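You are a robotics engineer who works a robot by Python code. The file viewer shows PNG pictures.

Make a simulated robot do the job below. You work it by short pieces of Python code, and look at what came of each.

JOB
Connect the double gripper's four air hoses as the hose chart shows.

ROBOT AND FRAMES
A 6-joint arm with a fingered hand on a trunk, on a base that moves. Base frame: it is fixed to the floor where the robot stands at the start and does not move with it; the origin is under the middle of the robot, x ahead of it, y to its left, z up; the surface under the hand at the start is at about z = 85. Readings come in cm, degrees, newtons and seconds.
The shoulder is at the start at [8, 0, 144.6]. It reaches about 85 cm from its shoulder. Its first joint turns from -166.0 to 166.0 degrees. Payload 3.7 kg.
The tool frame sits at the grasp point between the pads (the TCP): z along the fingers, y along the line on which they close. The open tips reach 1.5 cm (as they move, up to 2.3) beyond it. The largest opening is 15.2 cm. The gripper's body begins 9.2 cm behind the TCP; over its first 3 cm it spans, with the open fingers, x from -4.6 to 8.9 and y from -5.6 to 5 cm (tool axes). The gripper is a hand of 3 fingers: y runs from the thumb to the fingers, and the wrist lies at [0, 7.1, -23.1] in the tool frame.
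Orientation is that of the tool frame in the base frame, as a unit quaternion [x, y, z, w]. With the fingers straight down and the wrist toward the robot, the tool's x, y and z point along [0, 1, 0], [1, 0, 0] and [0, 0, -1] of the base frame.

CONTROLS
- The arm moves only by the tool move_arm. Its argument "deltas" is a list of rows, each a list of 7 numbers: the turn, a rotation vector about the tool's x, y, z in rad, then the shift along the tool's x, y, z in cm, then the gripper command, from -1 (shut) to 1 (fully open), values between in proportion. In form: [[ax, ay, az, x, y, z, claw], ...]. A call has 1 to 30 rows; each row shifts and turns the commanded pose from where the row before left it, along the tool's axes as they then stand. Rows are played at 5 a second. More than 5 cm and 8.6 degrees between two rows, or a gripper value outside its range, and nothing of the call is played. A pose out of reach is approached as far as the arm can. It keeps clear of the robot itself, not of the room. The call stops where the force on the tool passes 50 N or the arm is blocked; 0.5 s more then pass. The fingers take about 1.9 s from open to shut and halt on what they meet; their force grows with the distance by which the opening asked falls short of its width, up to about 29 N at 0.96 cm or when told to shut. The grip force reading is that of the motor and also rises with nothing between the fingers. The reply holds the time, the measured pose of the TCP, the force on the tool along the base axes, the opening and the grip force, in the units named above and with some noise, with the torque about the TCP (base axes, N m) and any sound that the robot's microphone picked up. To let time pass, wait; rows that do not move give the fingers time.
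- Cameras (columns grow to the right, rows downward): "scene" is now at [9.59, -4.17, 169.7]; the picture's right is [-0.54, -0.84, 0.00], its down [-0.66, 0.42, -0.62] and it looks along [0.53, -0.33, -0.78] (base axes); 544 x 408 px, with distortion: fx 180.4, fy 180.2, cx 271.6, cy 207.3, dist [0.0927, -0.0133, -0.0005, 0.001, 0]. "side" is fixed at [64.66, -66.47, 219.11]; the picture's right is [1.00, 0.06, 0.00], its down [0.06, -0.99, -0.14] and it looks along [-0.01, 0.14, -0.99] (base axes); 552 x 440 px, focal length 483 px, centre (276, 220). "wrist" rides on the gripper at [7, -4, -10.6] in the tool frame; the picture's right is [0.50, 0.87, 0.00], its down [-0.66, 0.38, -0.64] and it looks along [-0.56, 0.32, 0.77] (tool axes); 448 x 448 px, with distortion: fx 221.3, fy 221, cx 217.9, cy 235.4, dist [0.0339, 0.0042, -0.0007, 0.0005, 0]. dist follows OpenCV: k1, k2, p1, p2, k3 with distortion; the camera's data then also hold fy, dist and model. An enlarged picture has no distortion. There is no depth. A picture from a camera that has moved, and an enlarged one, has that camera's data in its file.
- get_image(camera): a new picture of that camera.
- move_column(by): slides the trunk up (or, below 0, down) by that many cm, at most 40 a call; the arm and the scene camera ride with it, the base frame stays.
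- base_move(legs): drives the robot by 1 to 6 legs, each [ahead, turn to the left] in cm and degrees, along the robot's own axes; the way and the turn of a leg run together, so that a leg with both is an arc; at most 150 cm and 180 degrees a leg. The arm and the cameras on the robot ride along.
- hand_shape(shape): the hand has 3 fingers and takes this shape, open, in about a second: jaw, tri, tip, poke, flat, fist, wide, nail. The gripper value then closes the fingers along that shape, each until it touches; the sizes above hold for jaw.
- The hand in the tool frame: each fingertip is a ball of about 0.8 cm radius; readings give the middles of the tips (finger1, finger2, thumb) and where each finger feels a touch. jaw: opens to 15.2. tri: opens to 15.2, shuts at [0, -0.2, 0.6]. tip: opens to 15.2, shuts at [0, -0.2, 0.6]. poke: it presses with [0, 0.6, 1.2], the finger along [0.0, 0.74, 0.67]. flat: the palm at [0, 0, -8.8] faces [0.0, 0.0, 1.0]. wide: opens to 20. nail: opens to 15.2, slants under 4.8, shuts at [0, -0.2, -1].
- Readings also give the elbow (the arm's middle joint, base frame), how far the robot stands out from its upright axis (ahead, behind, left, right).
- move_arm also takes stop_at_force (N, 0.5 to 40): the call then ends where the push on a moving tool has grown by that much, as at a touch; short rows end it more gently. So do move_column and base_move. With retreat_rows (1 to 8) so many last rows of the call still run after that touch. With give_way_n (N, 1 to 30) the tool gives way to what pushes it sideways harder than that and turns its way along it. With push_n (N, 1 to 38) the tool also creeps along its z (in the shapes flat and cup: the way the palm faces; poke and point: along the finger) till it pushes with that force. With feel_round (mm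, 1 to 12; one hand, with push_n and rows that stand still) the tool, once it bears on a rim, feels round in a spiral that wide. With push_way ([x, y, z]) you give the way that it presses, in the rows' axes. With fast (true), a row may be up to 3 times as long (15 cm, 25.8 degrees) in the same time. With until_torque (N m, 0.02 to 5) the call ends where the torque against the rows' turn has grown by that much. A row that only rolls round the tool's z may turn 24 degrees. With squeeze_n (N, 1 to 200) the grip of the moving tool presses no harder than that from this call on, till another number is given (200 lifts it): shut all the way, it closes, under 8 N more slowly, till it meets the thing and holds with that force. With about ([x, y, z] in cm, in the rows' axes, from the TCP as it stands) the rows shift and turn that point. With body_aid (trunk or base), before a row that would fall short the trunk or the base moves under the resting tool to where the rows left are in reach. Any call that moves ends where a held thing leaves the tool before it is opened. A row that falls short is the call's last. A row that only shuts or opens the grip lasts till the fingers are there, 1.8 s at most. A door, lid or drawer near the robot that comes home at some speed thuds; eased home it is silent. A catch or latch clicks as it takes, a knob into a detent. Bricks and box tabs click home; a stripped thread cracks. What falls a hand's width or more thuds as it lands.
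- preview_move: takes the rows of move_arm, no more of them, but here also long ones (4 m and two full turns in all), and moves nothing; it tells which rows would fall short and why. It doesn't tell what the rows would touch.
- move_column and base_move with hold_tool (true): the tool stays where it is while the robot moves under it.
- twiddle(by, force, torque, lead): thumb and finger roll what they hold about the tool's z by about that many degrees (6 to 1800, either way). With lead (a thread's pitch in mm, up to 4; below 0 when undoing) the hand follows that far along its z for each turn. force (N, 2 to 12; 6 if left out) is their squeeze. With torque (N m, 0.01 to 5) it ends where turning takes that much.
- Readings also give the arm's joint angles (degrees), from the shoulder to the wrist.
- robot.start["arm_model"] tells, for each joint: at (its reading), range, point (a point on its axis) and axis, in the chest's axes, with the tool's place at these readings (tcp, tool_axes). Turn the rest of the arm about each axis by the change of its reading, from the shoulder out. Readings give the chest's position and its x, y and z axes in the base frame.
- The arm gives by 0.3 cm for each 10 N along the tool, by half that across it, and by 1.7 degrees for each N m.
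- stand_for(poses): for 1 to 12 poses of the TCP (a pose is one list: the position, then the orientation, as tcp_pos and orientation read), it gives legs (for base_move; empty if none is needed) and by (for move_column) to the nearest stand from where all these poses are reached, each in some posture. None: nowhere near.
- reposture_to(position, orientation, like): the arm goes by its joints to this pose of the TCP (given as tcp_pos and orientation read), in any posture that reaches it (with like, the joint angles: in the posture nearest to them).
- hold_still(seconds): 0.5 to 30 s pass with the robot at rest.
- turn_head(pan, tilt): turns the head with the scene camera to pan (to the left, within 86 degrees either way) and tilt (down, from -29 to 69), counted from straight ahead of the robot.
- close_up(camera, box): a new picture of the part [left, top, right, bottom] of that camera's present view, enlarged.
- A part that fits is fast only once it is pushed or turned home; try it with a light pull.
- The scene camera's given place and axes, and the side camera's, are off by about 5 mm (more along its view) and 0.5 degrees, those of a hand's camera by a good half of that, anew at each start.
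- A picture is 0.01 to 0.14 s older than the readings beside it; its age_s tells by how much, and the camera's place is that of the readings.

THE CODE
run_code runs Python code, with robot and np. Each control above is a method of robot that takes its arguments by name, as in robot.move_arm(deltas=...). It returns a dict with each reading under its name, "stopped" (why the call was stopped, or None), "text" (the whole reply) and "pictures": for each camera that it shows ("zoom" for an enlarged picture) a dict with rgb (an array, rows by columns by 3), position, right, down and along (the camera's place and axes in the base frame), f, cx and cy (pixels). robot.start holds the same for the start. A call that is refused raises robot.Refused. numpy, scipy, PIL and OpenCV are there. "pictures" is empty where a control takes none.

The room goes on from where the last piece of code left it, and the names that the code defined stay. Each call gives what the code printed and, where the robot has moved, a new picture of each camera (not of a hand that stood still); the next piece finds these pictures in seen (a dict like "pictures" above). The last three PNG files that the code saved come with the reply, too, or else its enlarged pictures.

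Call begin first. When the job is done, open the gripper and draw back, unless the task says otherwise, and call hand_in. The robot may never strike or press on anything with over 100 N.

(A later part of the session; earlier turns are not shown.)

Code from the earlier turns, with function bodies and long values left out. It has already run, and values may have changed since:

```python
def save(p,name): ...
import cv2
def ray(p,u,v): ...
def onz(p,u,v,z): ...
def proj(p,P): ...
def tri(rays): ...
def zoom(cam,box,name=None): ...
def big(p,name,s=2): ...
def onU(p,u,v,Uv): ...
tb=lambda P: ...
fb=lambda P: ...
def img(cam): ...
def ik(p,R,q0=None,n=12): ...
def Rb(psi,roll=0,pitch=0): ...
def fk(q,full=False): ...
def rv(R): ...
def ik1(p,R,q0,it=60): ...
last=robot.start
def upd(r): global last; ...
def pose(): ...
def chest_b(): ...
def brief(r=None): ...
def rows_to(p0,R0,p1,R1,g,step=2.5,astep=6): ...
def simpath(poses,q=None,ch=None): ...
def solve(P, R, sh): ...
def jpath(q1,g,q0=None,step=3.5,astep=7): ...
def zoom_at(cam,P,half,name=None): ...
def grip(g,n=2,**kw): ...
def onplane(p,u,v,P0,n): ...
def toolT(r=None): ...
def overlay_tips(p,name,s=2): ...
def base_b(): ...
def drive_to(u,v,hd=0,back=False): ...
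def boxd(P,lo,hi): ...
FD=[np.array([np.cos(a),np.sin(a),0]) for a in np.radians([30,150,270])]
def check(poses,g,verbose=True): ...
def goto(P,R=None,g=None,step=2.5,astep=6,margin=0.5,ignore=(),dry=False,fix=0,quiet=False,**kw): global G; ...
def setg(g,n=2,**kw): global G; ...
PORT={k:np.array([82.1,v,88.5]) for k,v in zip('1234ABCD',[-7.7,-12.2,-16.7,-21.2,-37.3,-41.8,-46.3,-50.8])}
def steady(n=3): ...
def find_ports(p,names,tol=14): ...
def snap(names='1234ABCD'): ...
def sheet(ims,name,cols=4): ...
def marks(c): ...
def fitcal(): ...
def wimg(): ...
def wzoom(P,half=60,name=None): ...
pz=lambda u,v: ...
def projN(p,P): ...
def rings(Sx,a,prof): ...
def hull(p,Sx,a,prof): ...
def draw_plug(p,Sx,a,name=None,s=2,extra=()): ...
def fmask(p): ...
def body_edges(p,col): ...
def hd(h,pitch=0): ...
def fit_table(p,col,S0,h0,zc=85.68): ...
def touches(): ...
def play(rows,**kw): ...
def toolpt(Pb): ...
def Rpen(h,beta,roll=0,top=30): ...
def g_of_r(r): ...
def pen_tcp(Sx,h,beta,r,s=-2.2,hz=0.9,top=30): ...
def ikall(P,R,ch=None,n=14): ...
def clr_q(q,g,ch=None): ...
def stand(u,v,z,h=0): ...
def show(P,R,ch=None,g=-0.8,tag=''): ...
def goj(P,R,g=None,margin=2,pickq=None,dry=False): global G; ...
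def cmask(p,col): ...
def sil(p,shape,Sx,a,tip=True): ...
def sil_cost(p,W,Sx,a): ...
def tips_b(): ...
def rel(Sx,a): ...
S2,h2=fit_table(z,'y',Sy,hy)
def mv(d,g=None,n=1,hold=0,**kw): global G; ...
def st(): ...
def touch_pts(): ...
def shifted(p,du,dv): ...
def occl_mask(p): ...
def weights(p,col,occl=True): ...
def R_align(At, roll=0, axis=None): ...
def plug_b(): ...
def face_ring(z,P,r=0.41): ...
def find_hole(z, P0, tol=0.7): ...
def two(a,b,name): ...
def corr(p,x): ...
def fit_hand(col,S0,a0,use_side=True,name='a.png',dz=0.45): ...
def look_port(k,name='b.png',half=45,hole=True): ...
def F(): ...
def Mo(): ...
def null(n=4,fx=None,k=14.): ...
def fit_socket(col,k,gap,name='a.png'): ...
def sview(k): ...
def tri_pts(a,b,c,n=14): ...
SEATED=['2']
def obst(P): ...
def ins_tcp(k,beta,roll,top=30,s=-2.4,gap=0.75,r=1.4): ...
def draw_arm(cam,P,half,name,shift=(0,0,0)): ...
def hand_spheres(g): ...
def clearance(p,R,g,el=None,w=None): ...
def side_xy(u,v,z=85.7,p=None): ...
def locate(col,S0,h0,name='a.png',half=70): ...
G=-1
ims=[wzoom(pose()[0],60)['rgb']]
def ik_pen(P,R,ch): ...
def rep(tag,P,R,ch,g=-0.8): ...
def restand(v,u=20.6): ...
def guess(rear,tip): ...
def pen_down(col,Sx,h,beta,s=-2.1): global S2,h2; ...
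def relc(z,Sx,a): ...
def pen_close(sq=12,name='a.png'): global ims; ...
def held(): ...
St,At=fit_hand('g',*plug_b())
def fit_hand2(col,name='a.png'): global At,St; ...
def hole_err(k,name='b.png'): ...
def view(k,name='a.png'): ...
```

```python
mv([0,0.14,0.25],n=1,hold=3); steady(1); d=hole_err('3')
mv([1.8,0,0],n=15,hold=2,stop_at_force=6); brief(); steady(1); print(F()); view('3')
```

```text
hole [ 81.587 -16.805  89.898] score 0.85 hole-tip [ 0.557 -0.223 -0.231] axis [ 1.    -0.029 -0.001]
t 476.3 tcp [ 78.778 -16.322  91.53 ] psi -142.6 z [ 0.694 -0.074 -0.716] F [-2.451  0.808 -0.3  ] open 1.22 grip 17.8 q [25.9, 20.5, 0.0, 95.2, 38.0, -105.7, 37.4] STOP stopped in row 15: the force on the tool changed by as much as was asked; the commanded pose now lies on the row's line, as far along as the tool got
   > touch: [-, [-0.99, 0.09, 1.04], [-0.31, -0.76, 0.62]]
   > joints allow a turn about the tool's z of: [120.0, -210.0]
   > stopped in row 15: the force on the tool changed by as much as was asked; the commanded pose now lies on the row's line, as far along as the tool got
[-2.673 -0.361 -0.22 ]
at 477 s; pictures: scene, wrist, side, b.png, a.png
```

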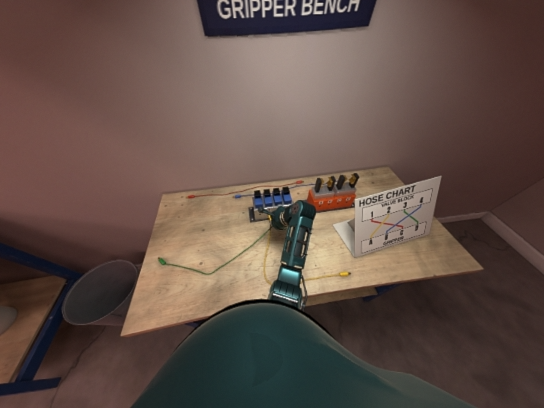

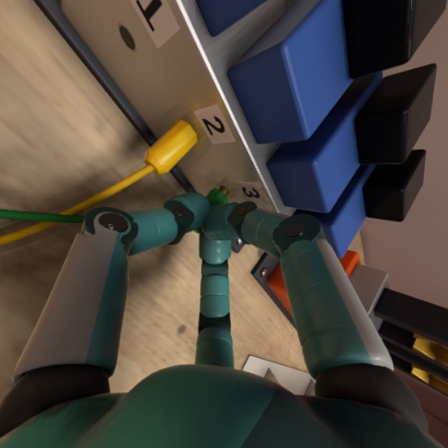

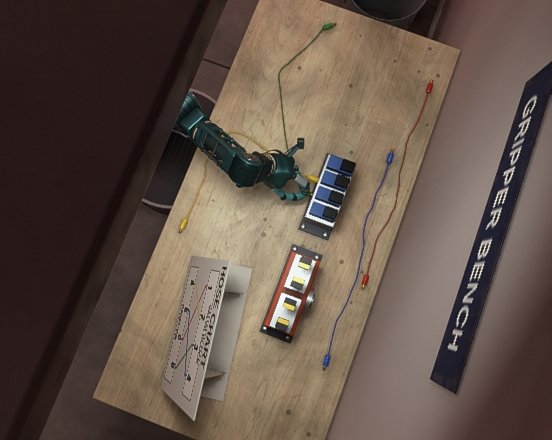

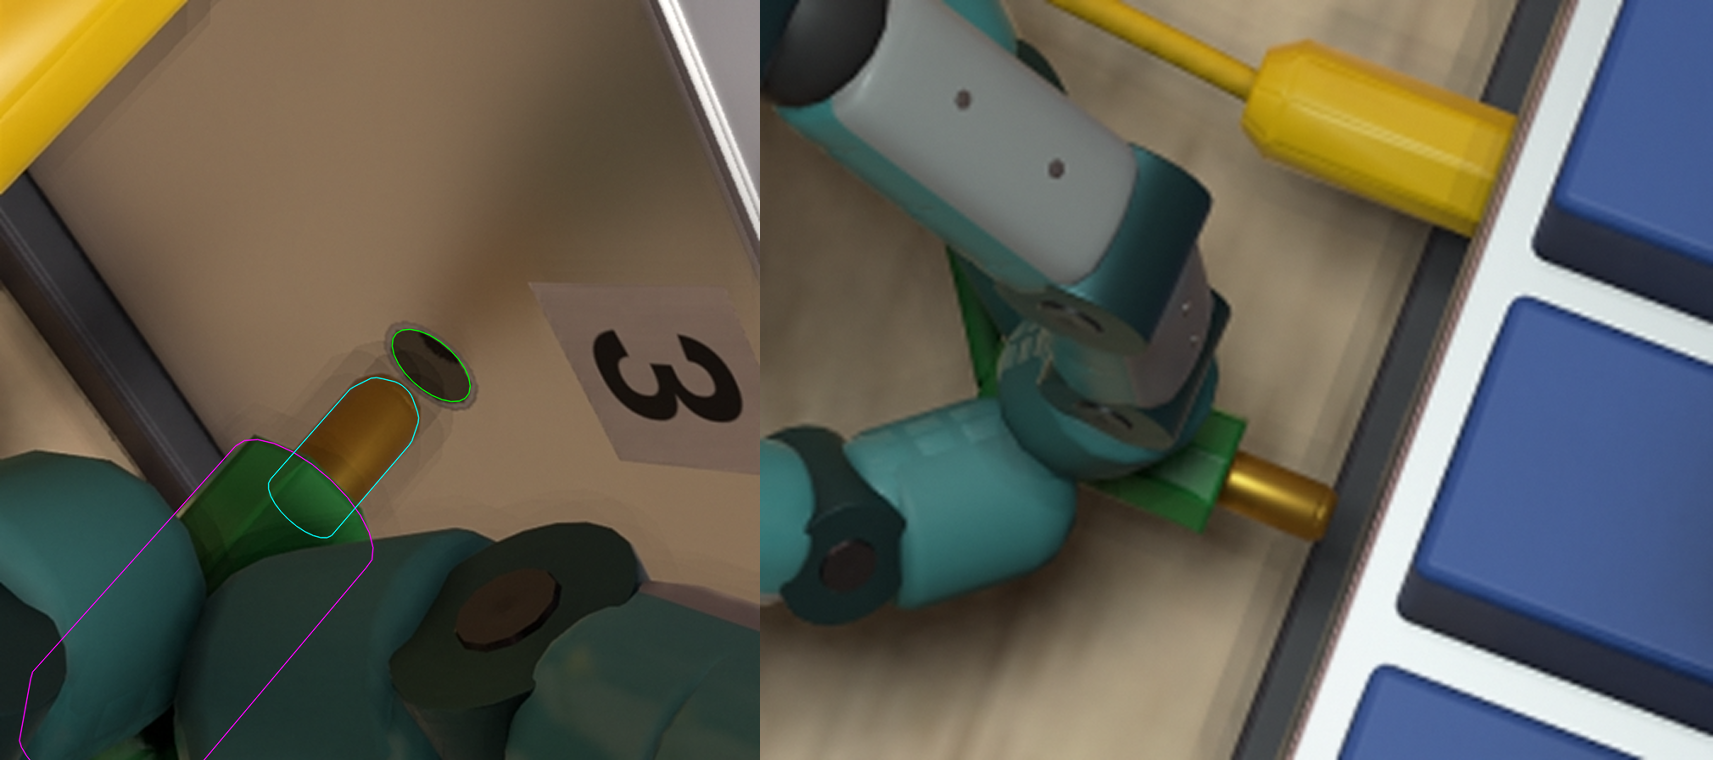

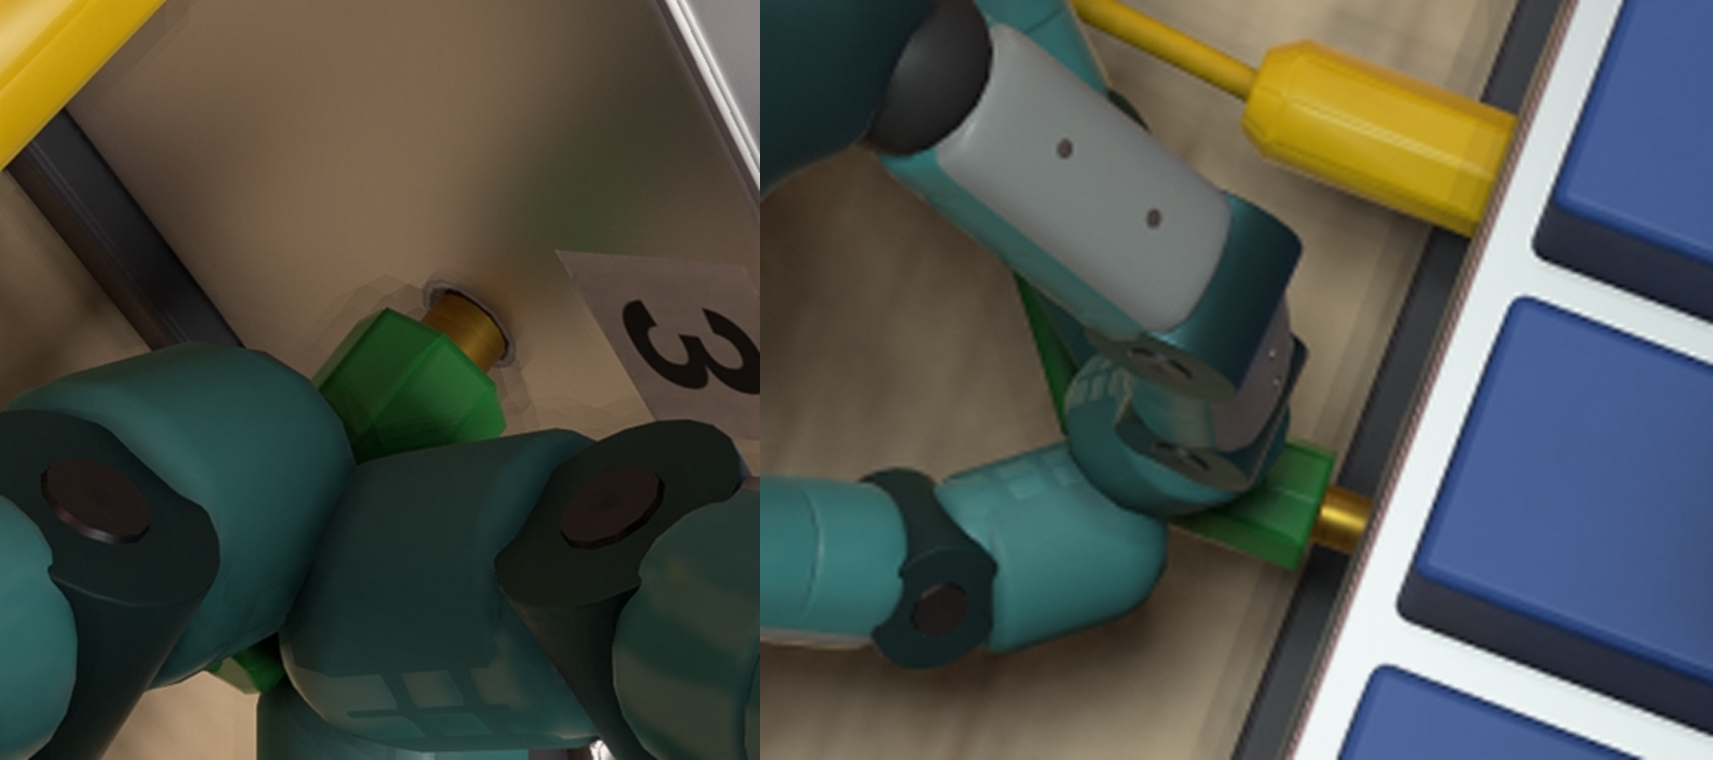

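```python
def heard(): return [l for l in last['text'].split('\n') if l.startswith('heard')]
def release():
    mv([-0.15,0,0],hold=2); print('before release',F())
    mv([0,0,0],g_of_r(1.85),hold=1,squeeze_n=200); print('opened',F(),touch_pts())
    mv([-0.6,0,0],g_of_r(2.2),n=2,hold=1); print(F(),touch_pts())
    mv([-1.6,0,0],n=3,hold=1); print(F(),touch_pts())
def behind(col,k,beta,roll,s=-4.4,h=0.1,r=1.0):
    R=Rpen(0,beta,roll); t=R@FD[0]; m=np.array([0,np.sin(np.radians(roll)),np.cos(np.radians(roll))])
    p,R0=pose(); play(rows_to(p,R0,p,R,G,astep=3)[0]); steady(1)
    Ss,As=fit_socket(col,k,0.7,'b.png')
    tgt=Ss+[s,0,0]+h*m-0.6*R[:,2]+r/2*t; d=tgt-wimg()['tool'][0]; print('move',d)
    mv(d,n=3,hold=1); mv([0,0,0],g_of_r(1.35),hold=2); steady(1)
    return fit_socket(col,k,0.7,'a.png')
release()
Ss,As=behind('g','3',35,0)
```

```text
before release [0.445 0.453 0.11 ]
opened [0.18  0.297 0.15 ] [None, None, None]
[ 0.662 -0.108  0.7  ] [None, None, None]
[-0.178  0.573 -0.2  ] [None, None, None]
socket: S [ 80.887 -16.486  90.067] heading -0.9 pitch 0.8 tips rel [[-2.62, 0.27, 3.16], [-4.48, -1.78, 0.44], [-4.5, 2.07, 0.45]]
move [-0.225 -0.229 -0.793]
socket: S [ 80.887 -16.471  89.912] heading -0.3 pitch 2.6 tips rel [[-3.32, -0.1, 1.81], [-4.56, -1.21, 0.21], [-4.57, 1.19, 0.13]]
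at 486 s; pictures: scene, wrist, side, b.png, a.png
```

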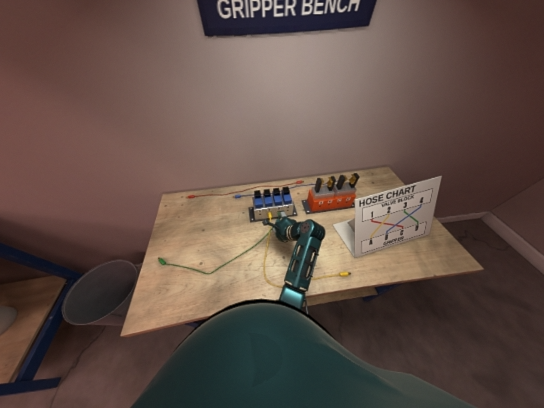

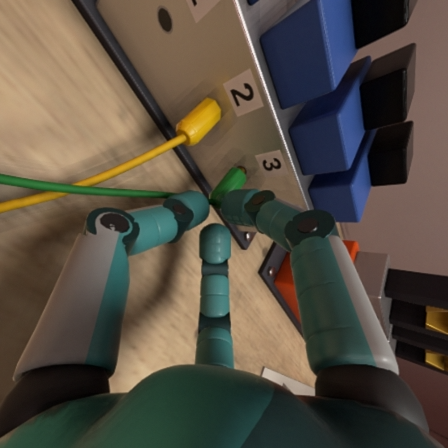

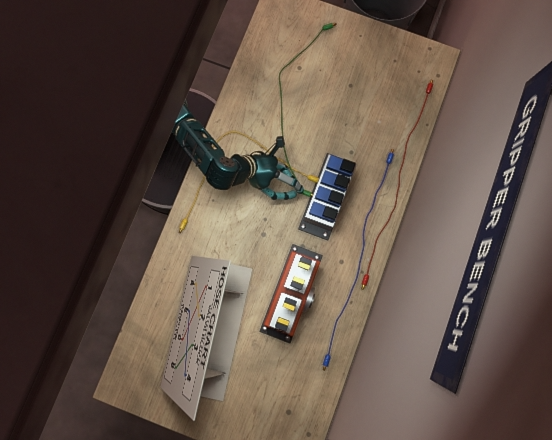

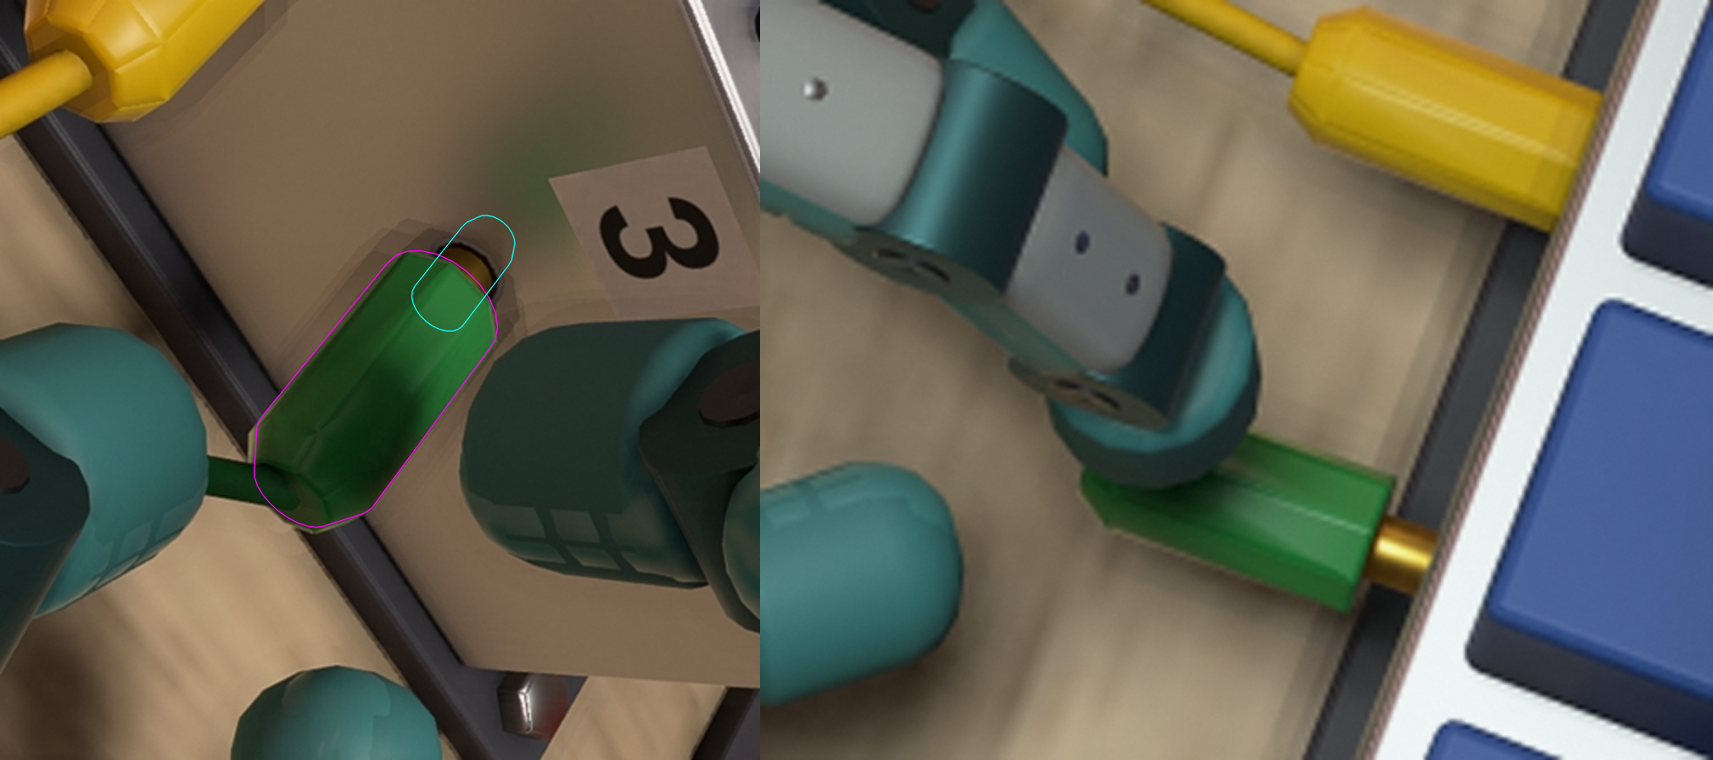

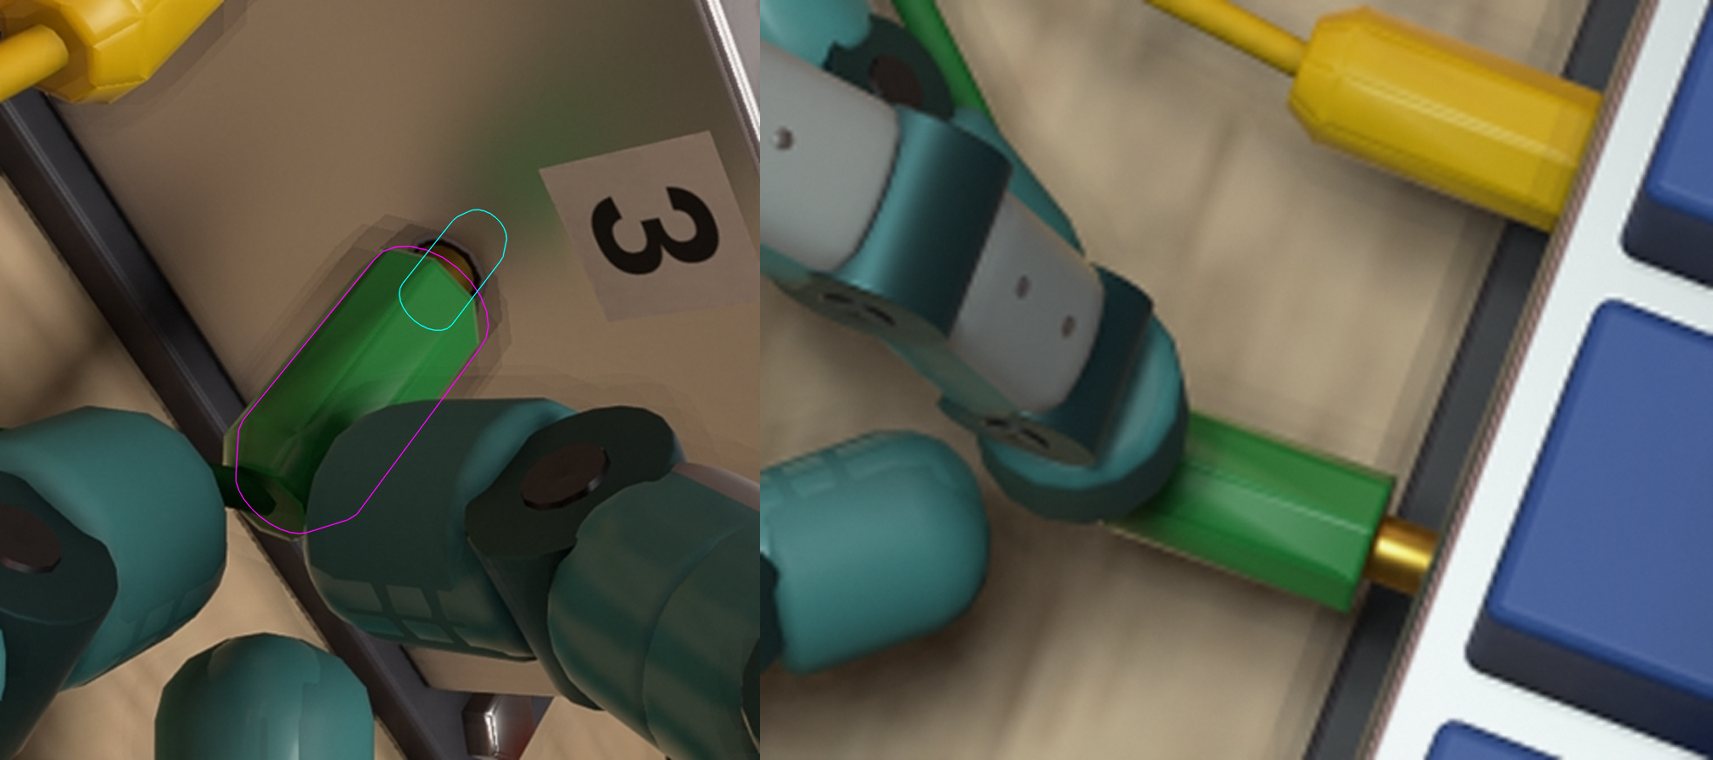

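```python
def push_home(k,maxn=12):
    mv([0,0,0],g_of_r(1.0),hold=3); print(last['fingertips'],last['grip_force'])
    snapped=False; ims=[]
    for i in range(maxn):
        f=F(); mv([0.4,f[1]/25,f[2]/25],n=2,hold=3); print(F(),pose()[0],last['grip_force'],[t is not None for t in touch_pts()],heard()); ims.append(sview(k))
        if heard(): snapped=True
        if snapped and F()[0]<-22 or F()[0]<-36: break
    sheet(ims[-3:],'b.png',3); return snapped
def retreat(k,up=(-1.5,0,3)):
    mv([-2.2,0,0],n=6,hold=2); print(F())
    mv([-0.3,0,0],g_of_r(2.2),hold=2); print(F())
    mv(up,n=3,hold=2); view(k)
if push_home('3'):
    SEATED.append('3'); retreat('3')
```

```text
[[0.89, 0.51, 0.51], [-0.89, 0.5, 0.6], [-0.01, -0.98, 0.61]] 0.0
[-0.305  0.575  0.12 ] [ 76.808 -16.454  90.86 ] 0.1 [False, False, False] []
[-1.381  0.366  0.33 ] [ 76.98  -16.536  90.75 ] 0.1 [True, False, False] []
[-3.911  0.081  0.2  ] [ 77.252 -16.399  90.79 ] 0.1 [False, True, True] []
[-8.482  0.228  0.84 ] [ 77.403 -16.415  90.97 ] 0.0 [False, True, True] []
[-12.439   0.525   1.52 ] [ 77.563 -16.491  90.97 ] 0.2 [False, True, True] []
[-16.455   0.405   1.63 ] [ 77.822 -16.316  90.99 ] 0.0 [False, True, True] []
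[-15.328   0.588   1.9  ] [ 78.336 -16.25   91.12 ] 0.1 [False, True, True] ['heard: snap']
[-21.912   1.313   2.64 ] [ 78.399 -16.251  91.13 ] 0.1 [False, True, True] []
[-26.848   0.551   2.3  ] [ 78.488 -16.266  91.25 ] 0.0 [False, True, True] []
[-0.5   -0.952 -0.05 ]
[ 0.148  0.266 -0.41 ]
at 503 s; pictures: scene, wrist, side, b.png, a.png
```

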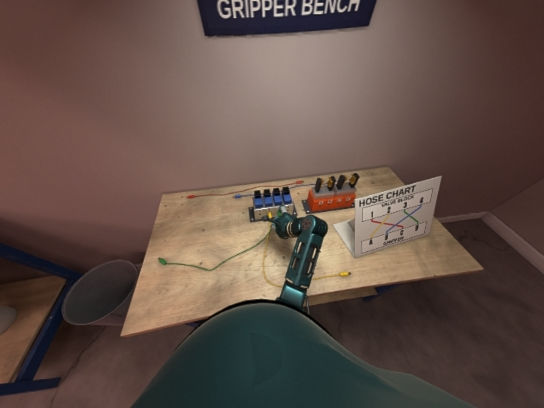

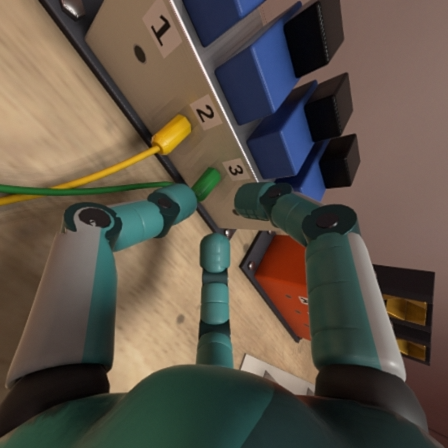

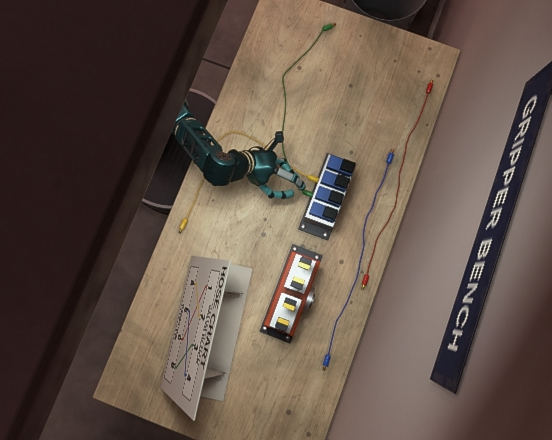

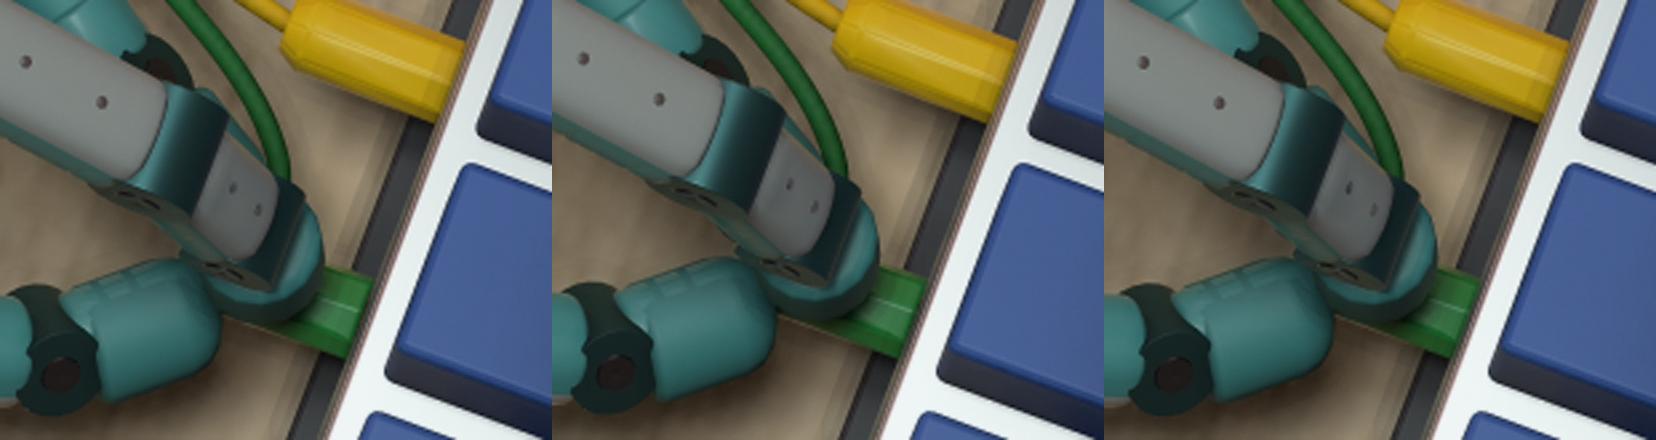

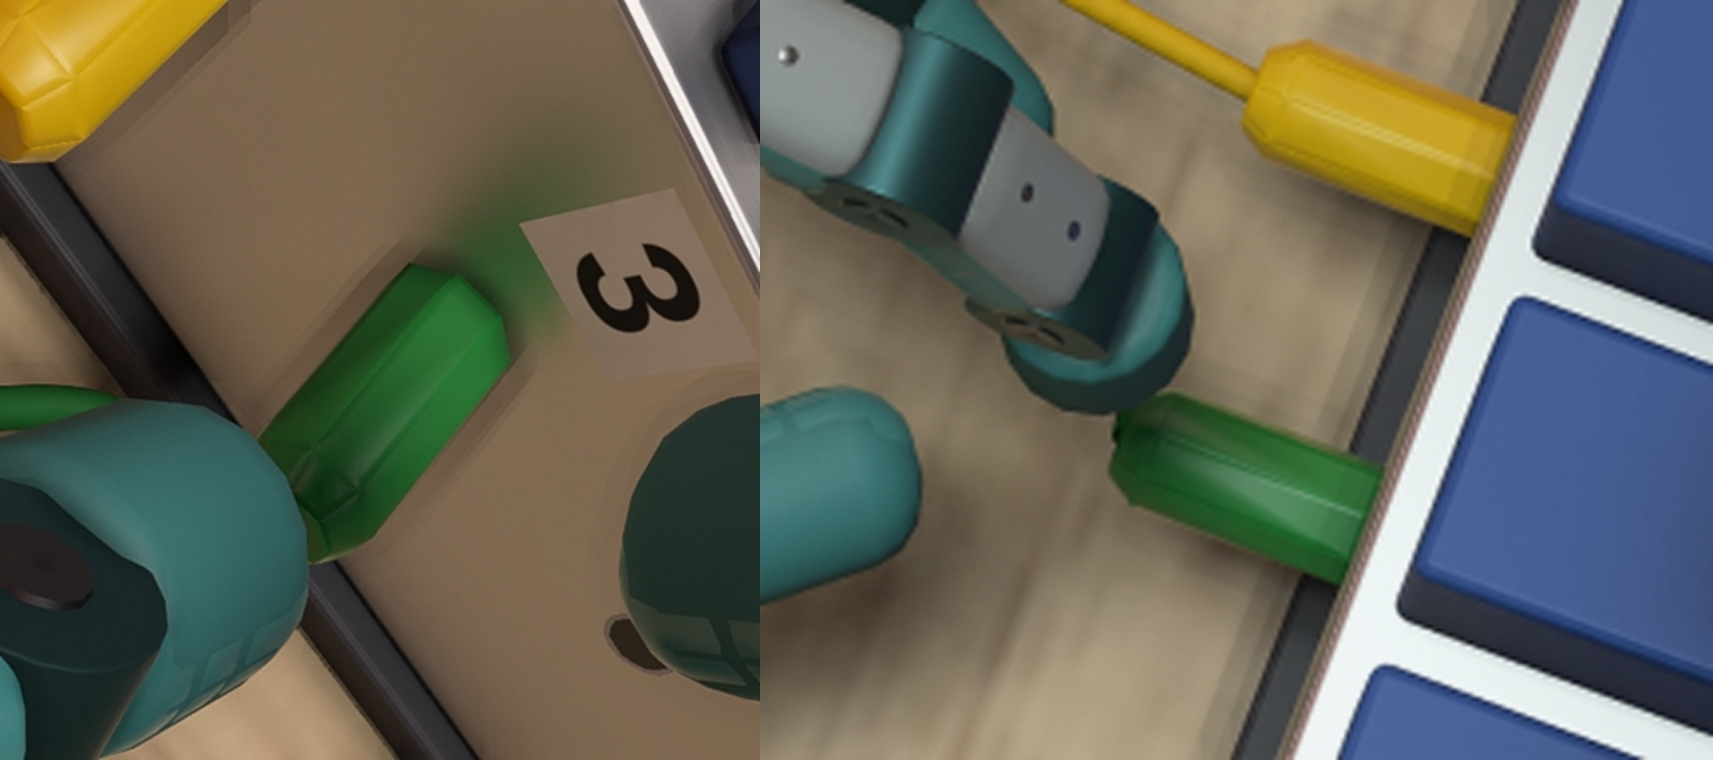

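```python
goto([73,-14,99],Rpen(-5,38),g=g_of_r(2.9),quiet=True)
goto([68,20,97],Rpen(30,45),quiet=True)
Sg,hg=guess((323,29),(336,24))
pen_down('g',Sg,hg,49,s=-2.15)
```

```text
guess [69.281 34.4   85.68 ] 42.87637174450092
plug shoulder [69.277 34.6   85.68 ] heading 44.4 fill 0.61
plug shoulder [69.192 34.722 85.68 ] heading 44.4 fill 0.78
stopped
plug shoulder [69.097 34.668 85.68 ] heading 44.6 fill 1.05
tips rel [[0.2, -0.03, 2.73], [-2.56, -2.17, 0.25], [-2.48, 2.04, 0.32]] [None, None, [-0.52, -2.47, 1.45]] [-0.078  0.217  0.93 ]
at 514 s; pictures: scene, wrist, side, a.png
```

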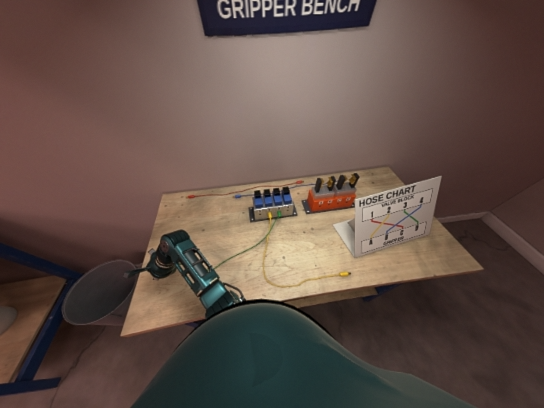

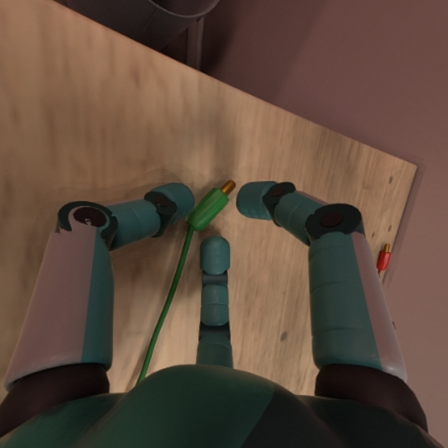

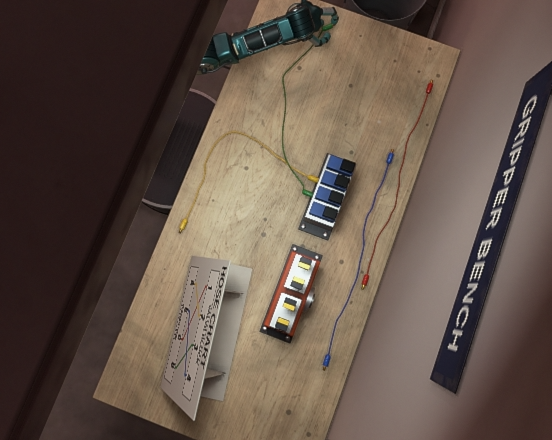

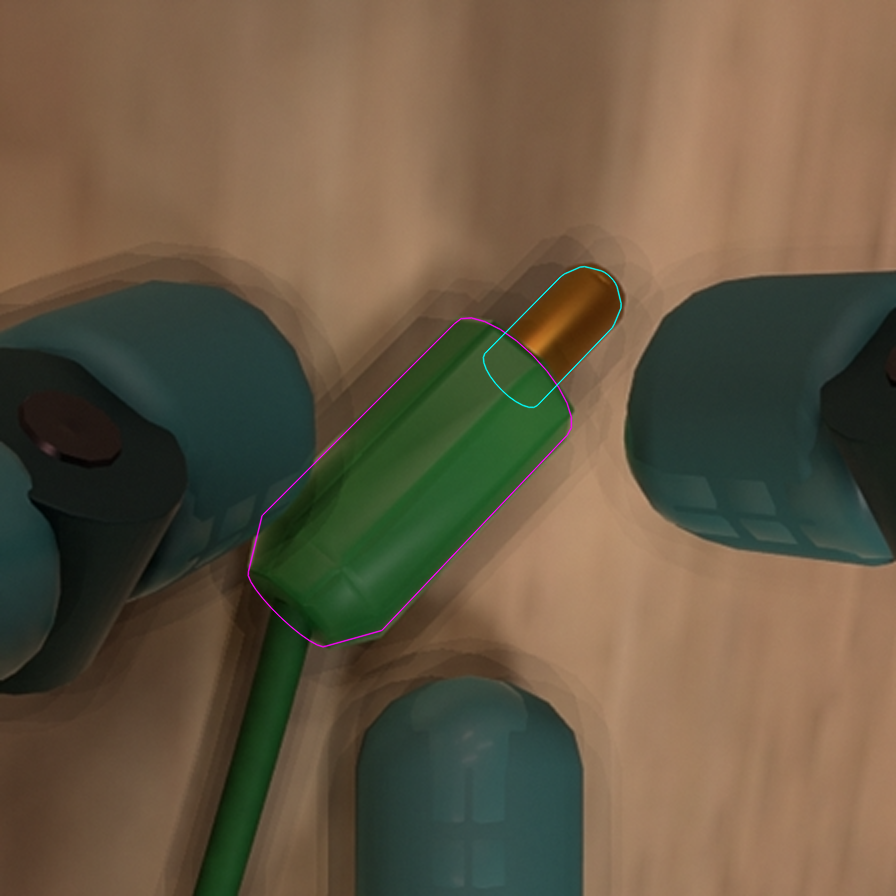

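```python
pen_close(12,'b.png')
mv([0,0,0],hold=6,squeeze_n=18); steady(2); held()
St=np.array([0.42,0.3,2.5]); At=np.array([0.866*np.sin(np.radians(46)),0.5*np.sin(np.radians(46)),np.cos(np.radians(46))])
goto([68,22,94],Rpen(35,47),step=1.2,astep=4,quiet=True); steady(1); held()
fit_hand2('g'); print('beta',np.degrees(np.arccos(At[2])))
```

```text
open 2.37 grip 0.1 F [ 0.32 -0.12  0.34] ['touch: [-, -, [-0.51, -1.91, 1.44]]']
[[-0.22, -0.24, 2.13], [-2.25, -1.7, 0.35], [-2.21, 1.39, 0.41]]
open 2.31 grip 0.0 F [ 0.01  -0.301  3.36 ] ['touch: [-, [-1.81, 0.45, 1.44], [-0.56, -1.92, 1.53]]']
[[-0.02, -0.19, 2.25], [-2.24, -1.89, 0.33], [-2.2, 1.49, 0.54]]
open 1.37 grip 4.9 F [-0.475  0.145  3.42 ] ['touch: [[0.94, 0.16, 1.43], [-1.1, 0.18, 0.67], [-0.42, -0.98, 0.64]]']
[[-0.68, -0.09, 1.57], [-2.07, -1.41, 0.57], [-1.94, 1.3, 0.4]]
open 0.0 grip 11.5 F [-0.052  0.099  0.2  ] []
[[-0.98, -0.23, 4.67], [-1.68, -0.87, 4.13], [-1.75, 0.36, 4.06]]
   NOT HELD 18.3 0.0
Traceback (most recent call last):
  File "code86", line 3, in <module>
    mv([0,0,0],hold=6,squeeze_n=18); steady(2); held()
                                                ~~~~^^
  File "code78", line 5, in held
    if not ok: raise RuntimeError('lost')
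               ^^^^^^^^^^^^^^^^^^^^^^^^^^
RuntimeError: lost
at 523 s; pictures: scene, wrist, side, b.png
```

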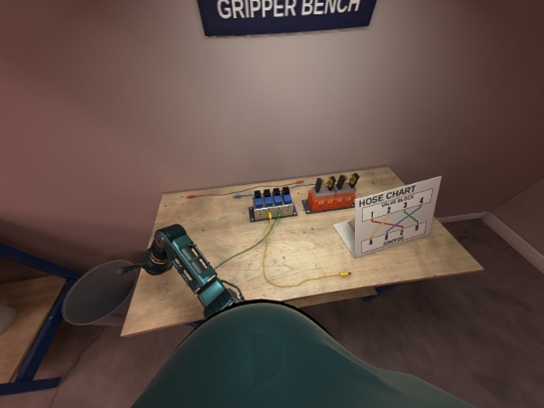

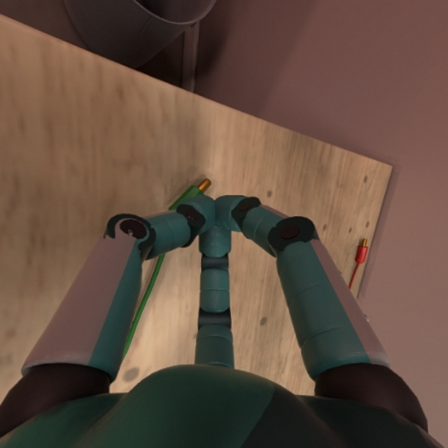

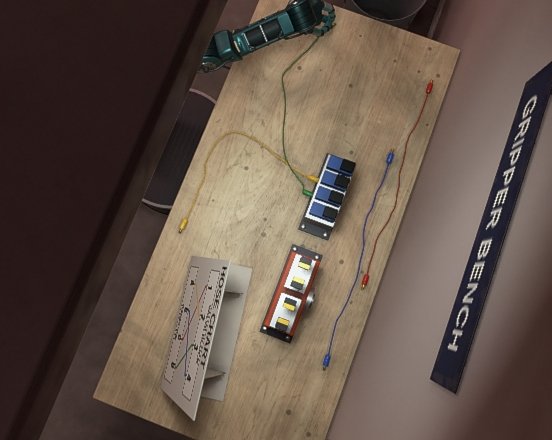

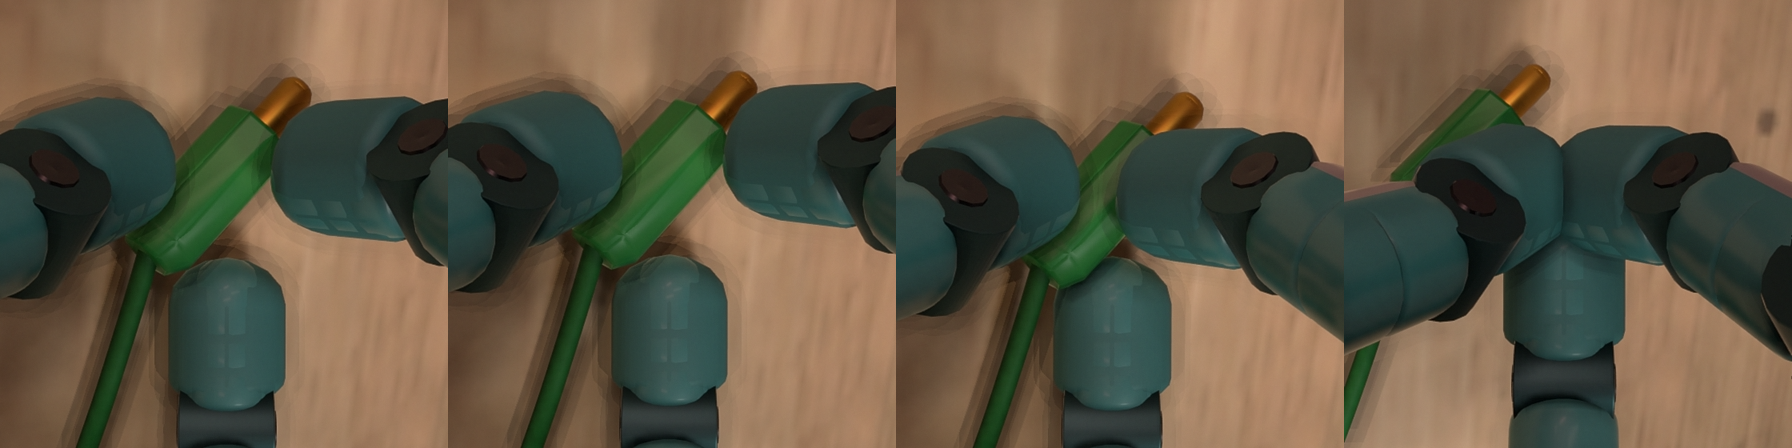

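```python
def pen_close(sq=12,name='a.png'):
    global ims
    ims=[]
    mv([0,0,-0.2],g_of_r(1.75),hold=4,squeeze_n=6); st()
    mv([0,0,-0.15],n=1,hold=2); st()
    mv([0,0,0],-1,hold=5,squeeze_n=sq); st()
    mv([0,0,1.2],n=3,hold=1); mv([0,0,2.4],n=3,hold=2); st()
    sheet(ims,name,4)
setg(g_of_r(2.9),3,squeeze_n=200)
pen_down('g',S2,h2,45,s=-2.15)
pen_close(14,'b.png')
```

```text
plug shoulder [69.169 34.515 85.68 ] heading 45.2 fill 0.78
plug shoulder [69.253 34.617 85.68 ] heading 45.3 fill 0.79
stopped
plug shoulder [69.304 34.727 85.68 ] heading 45.9 fill 1.05
tips rel [[-0.08, 0.11, 2.78], [-2.5, -1.93, 0.38], [-2.53, 2.19, 0.37]] [None, None, [-0.49, -2.55, 1.44]] [ 0.192 -0.516  1.64 ]
open 2.1 grip 5.1 F [-0.261  0.233  0.76 ] ['touch: [-, [-1.18, 0.09, 0.59], [-0.41, -1.11, 0.47]]']
[[-1.47, -0.04, 1.89], [-2.37, -1.25, 0.63], [-2.47, 1.35, 0.47]]
open 1.91 grip 1.1 F [-0.48  -0.579  2.43 ] ['touch: [-, [-1.16, 0.09, 0.69], [-0.5, -1.17, 0.62]]']
[[-0.93, -0.12, 1.95], [-2.48, -1.29, 0.39], [-2.46, 1.46, 0.44]]
open 1.71 grip 13.9 F [ 0.087 -0.581  3.05 ] ['touch: [[0.09, -0.05, 0.87], [-0.94, 0.12, 0.72], [-0.38, -0.98, 0.64]]']
[[-1.9, -0.04, 1.68], [-2.42, -1.1, 0.74], [-2.46, 1.02, 0.61]]
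open 1.64 grip 14.1 F [ 0.301 -0.158 -0.06 ] ['touch: [[0.0, 0.03, 0.64], [-0.91, 0.11, 0.63], [-0.38, -1.07, 0.68]]']
[[-1.86, -0.05, 5.0], [-2.27, -1.05, 4.12], [-2.31, 1.07, 3.99]]
at 537 s; pictures: scene, wrist, side, a.png, b.png
```

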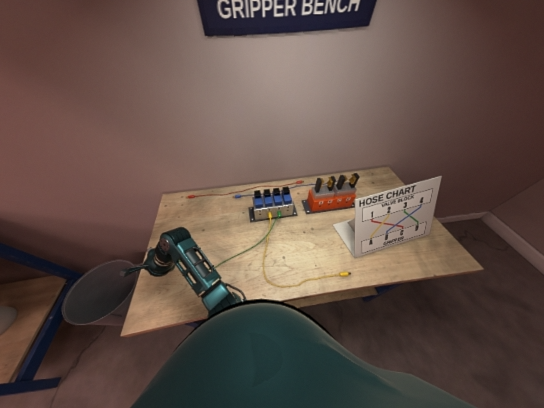

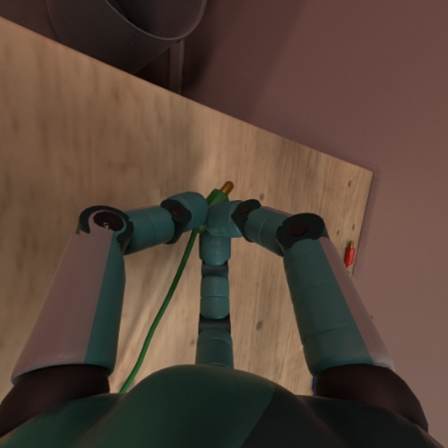

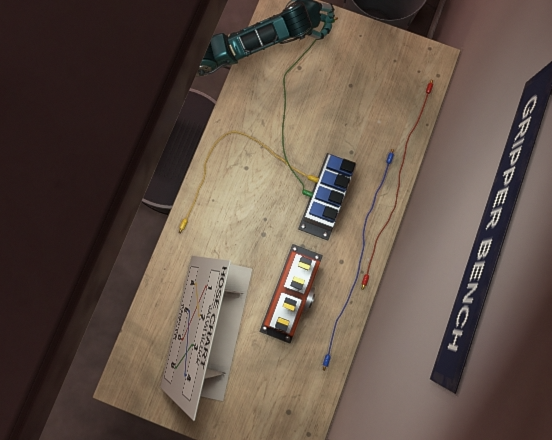

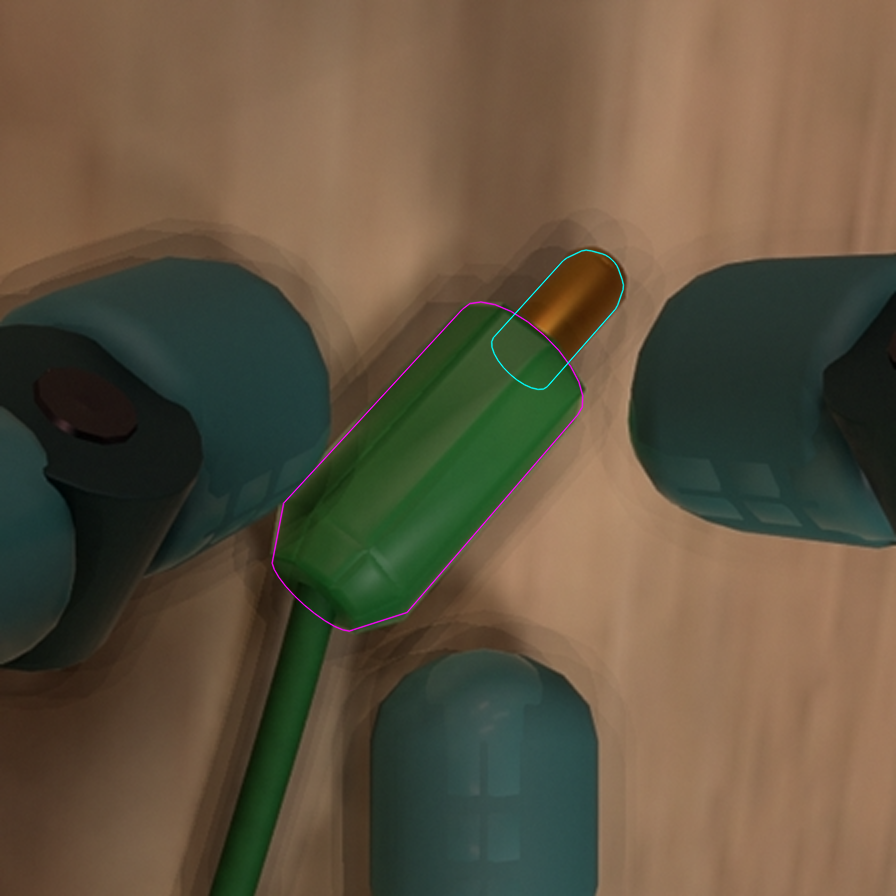

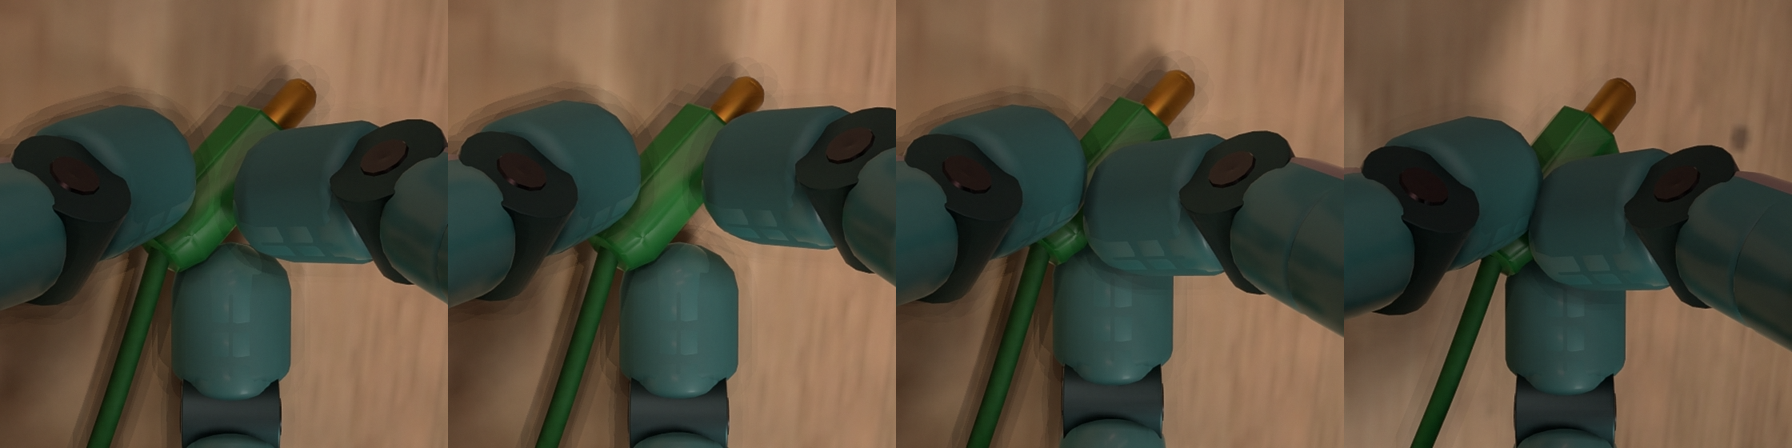

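```python
goto([68,20,92],Rpen(30,45),step=1.2,astep=4,quiet=True); held()
upd(robot.hold_still(seconds=4)); held(); brief()
St=np.array([0.42,0.3,2.6]); At=np.array([0.866*np.sin(np.radians(44)),0.5*np.sin(np.radians(44)),np.cos(np.radians(44))])
fit_hand2('g'); print('beta',np.degrees(np.arccos(At[2])))
for ro in (55,60,65,68):
    Ri=R_align(At,ro)
    for gap in (3,0.7): rep('D %d %.1f'%(ro,gap),PORT['D']+[-gap,-0.2,-0.3]-Ri@St,Ri,chest_b(),g_of_r(1.5))
```

```text
held 13.4 1.74
   held 14.7 1.67
t 543.8 tcp [67.944 19.905 92.1  ] psi -110.4 z [ 0.619  0.352 -0.702] F [0.615 0.715 0.   ] open 1.67 grip 14.7 q [-20.0, 8.0, 0.0, 113.7, 37.8, -102.5, 51.4]  
   > mean force: [-0.1, 0.06, -0.1]
   > touch: [-, [-0.91, 0.08, 0.66], [-0.43, -0.89, 0.52]]
in hand: S [69.728 21.159 90.81 ] heading 32.6 pitch -4.6 tool S [0.395 0.222 2.338] a [0.583 0.281 0.762] shift [0.26  1.326]
   tips rel [[-2.03, 0.09, 1.42], [-2.26, -0.91, 0.46], [-2.12, 1.19, 0.44]]
beta 40.325918937298574
   D 55 3.0 (array([ 46.,  31.,   0.,  64.,   4., -63., -12.]), {'table': (1.4, 10), 'chart': (-0.9, 13), 'rib': (1.0, 7)})
   D 55 0.7 (array([ 44.,  34.,   0.,  57.,   3., -60., -10.]), {'table': (1.4, 10), 'chart': (-0.3, 16), 'rib': (1.1, 7)})
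   D 60 3.0 (array([ 45.,  29.,   0.,  65.,  -0., -59., -11.]), {'table': (1.0, 10), 'chart': (-0.1, 13), 'rib': (0.9, 6)})
   D 60 0.7 (array([ 43.,  33.,   0.,  58.,  -2., -56.,  -9.]), {'table': (1.0, 10), 'chart': (0.8, 16), 'rib': (1.5, 7)})
   D 65 3.0 (array([ 44.,  27.,   0.,  64.,  -4., -53., -10.]), {'table': (0.1, 15), 'chart': (0.7, 13), 'rib': (0.7, 6)})
   D 65 0.7 (array([ 42.,  31.,   0.,  58.,  -6., -51.,  -7.]), {'table': (0.1, 15), 'chart': (1.8, 13), 'rib': (1.8, 7)})
   D 68 3.0 (array([ 44.,  27.,   0.,  64.,  -7., -50.,  -9.]), {'table': (-0.6, 15), 'chart': (1.2, 13), 'rib': (0.6, 6)})
   D 68 0.7 (array([ 42.,  31.,   0.,  57.,  -9., -48.,  -6.]), {'table': (-0.6, 15), 'chart': (2.3, 13), 'rib': (1.6, 10)})
at 544 s; pictures: scene, wrist, side, a.png
```

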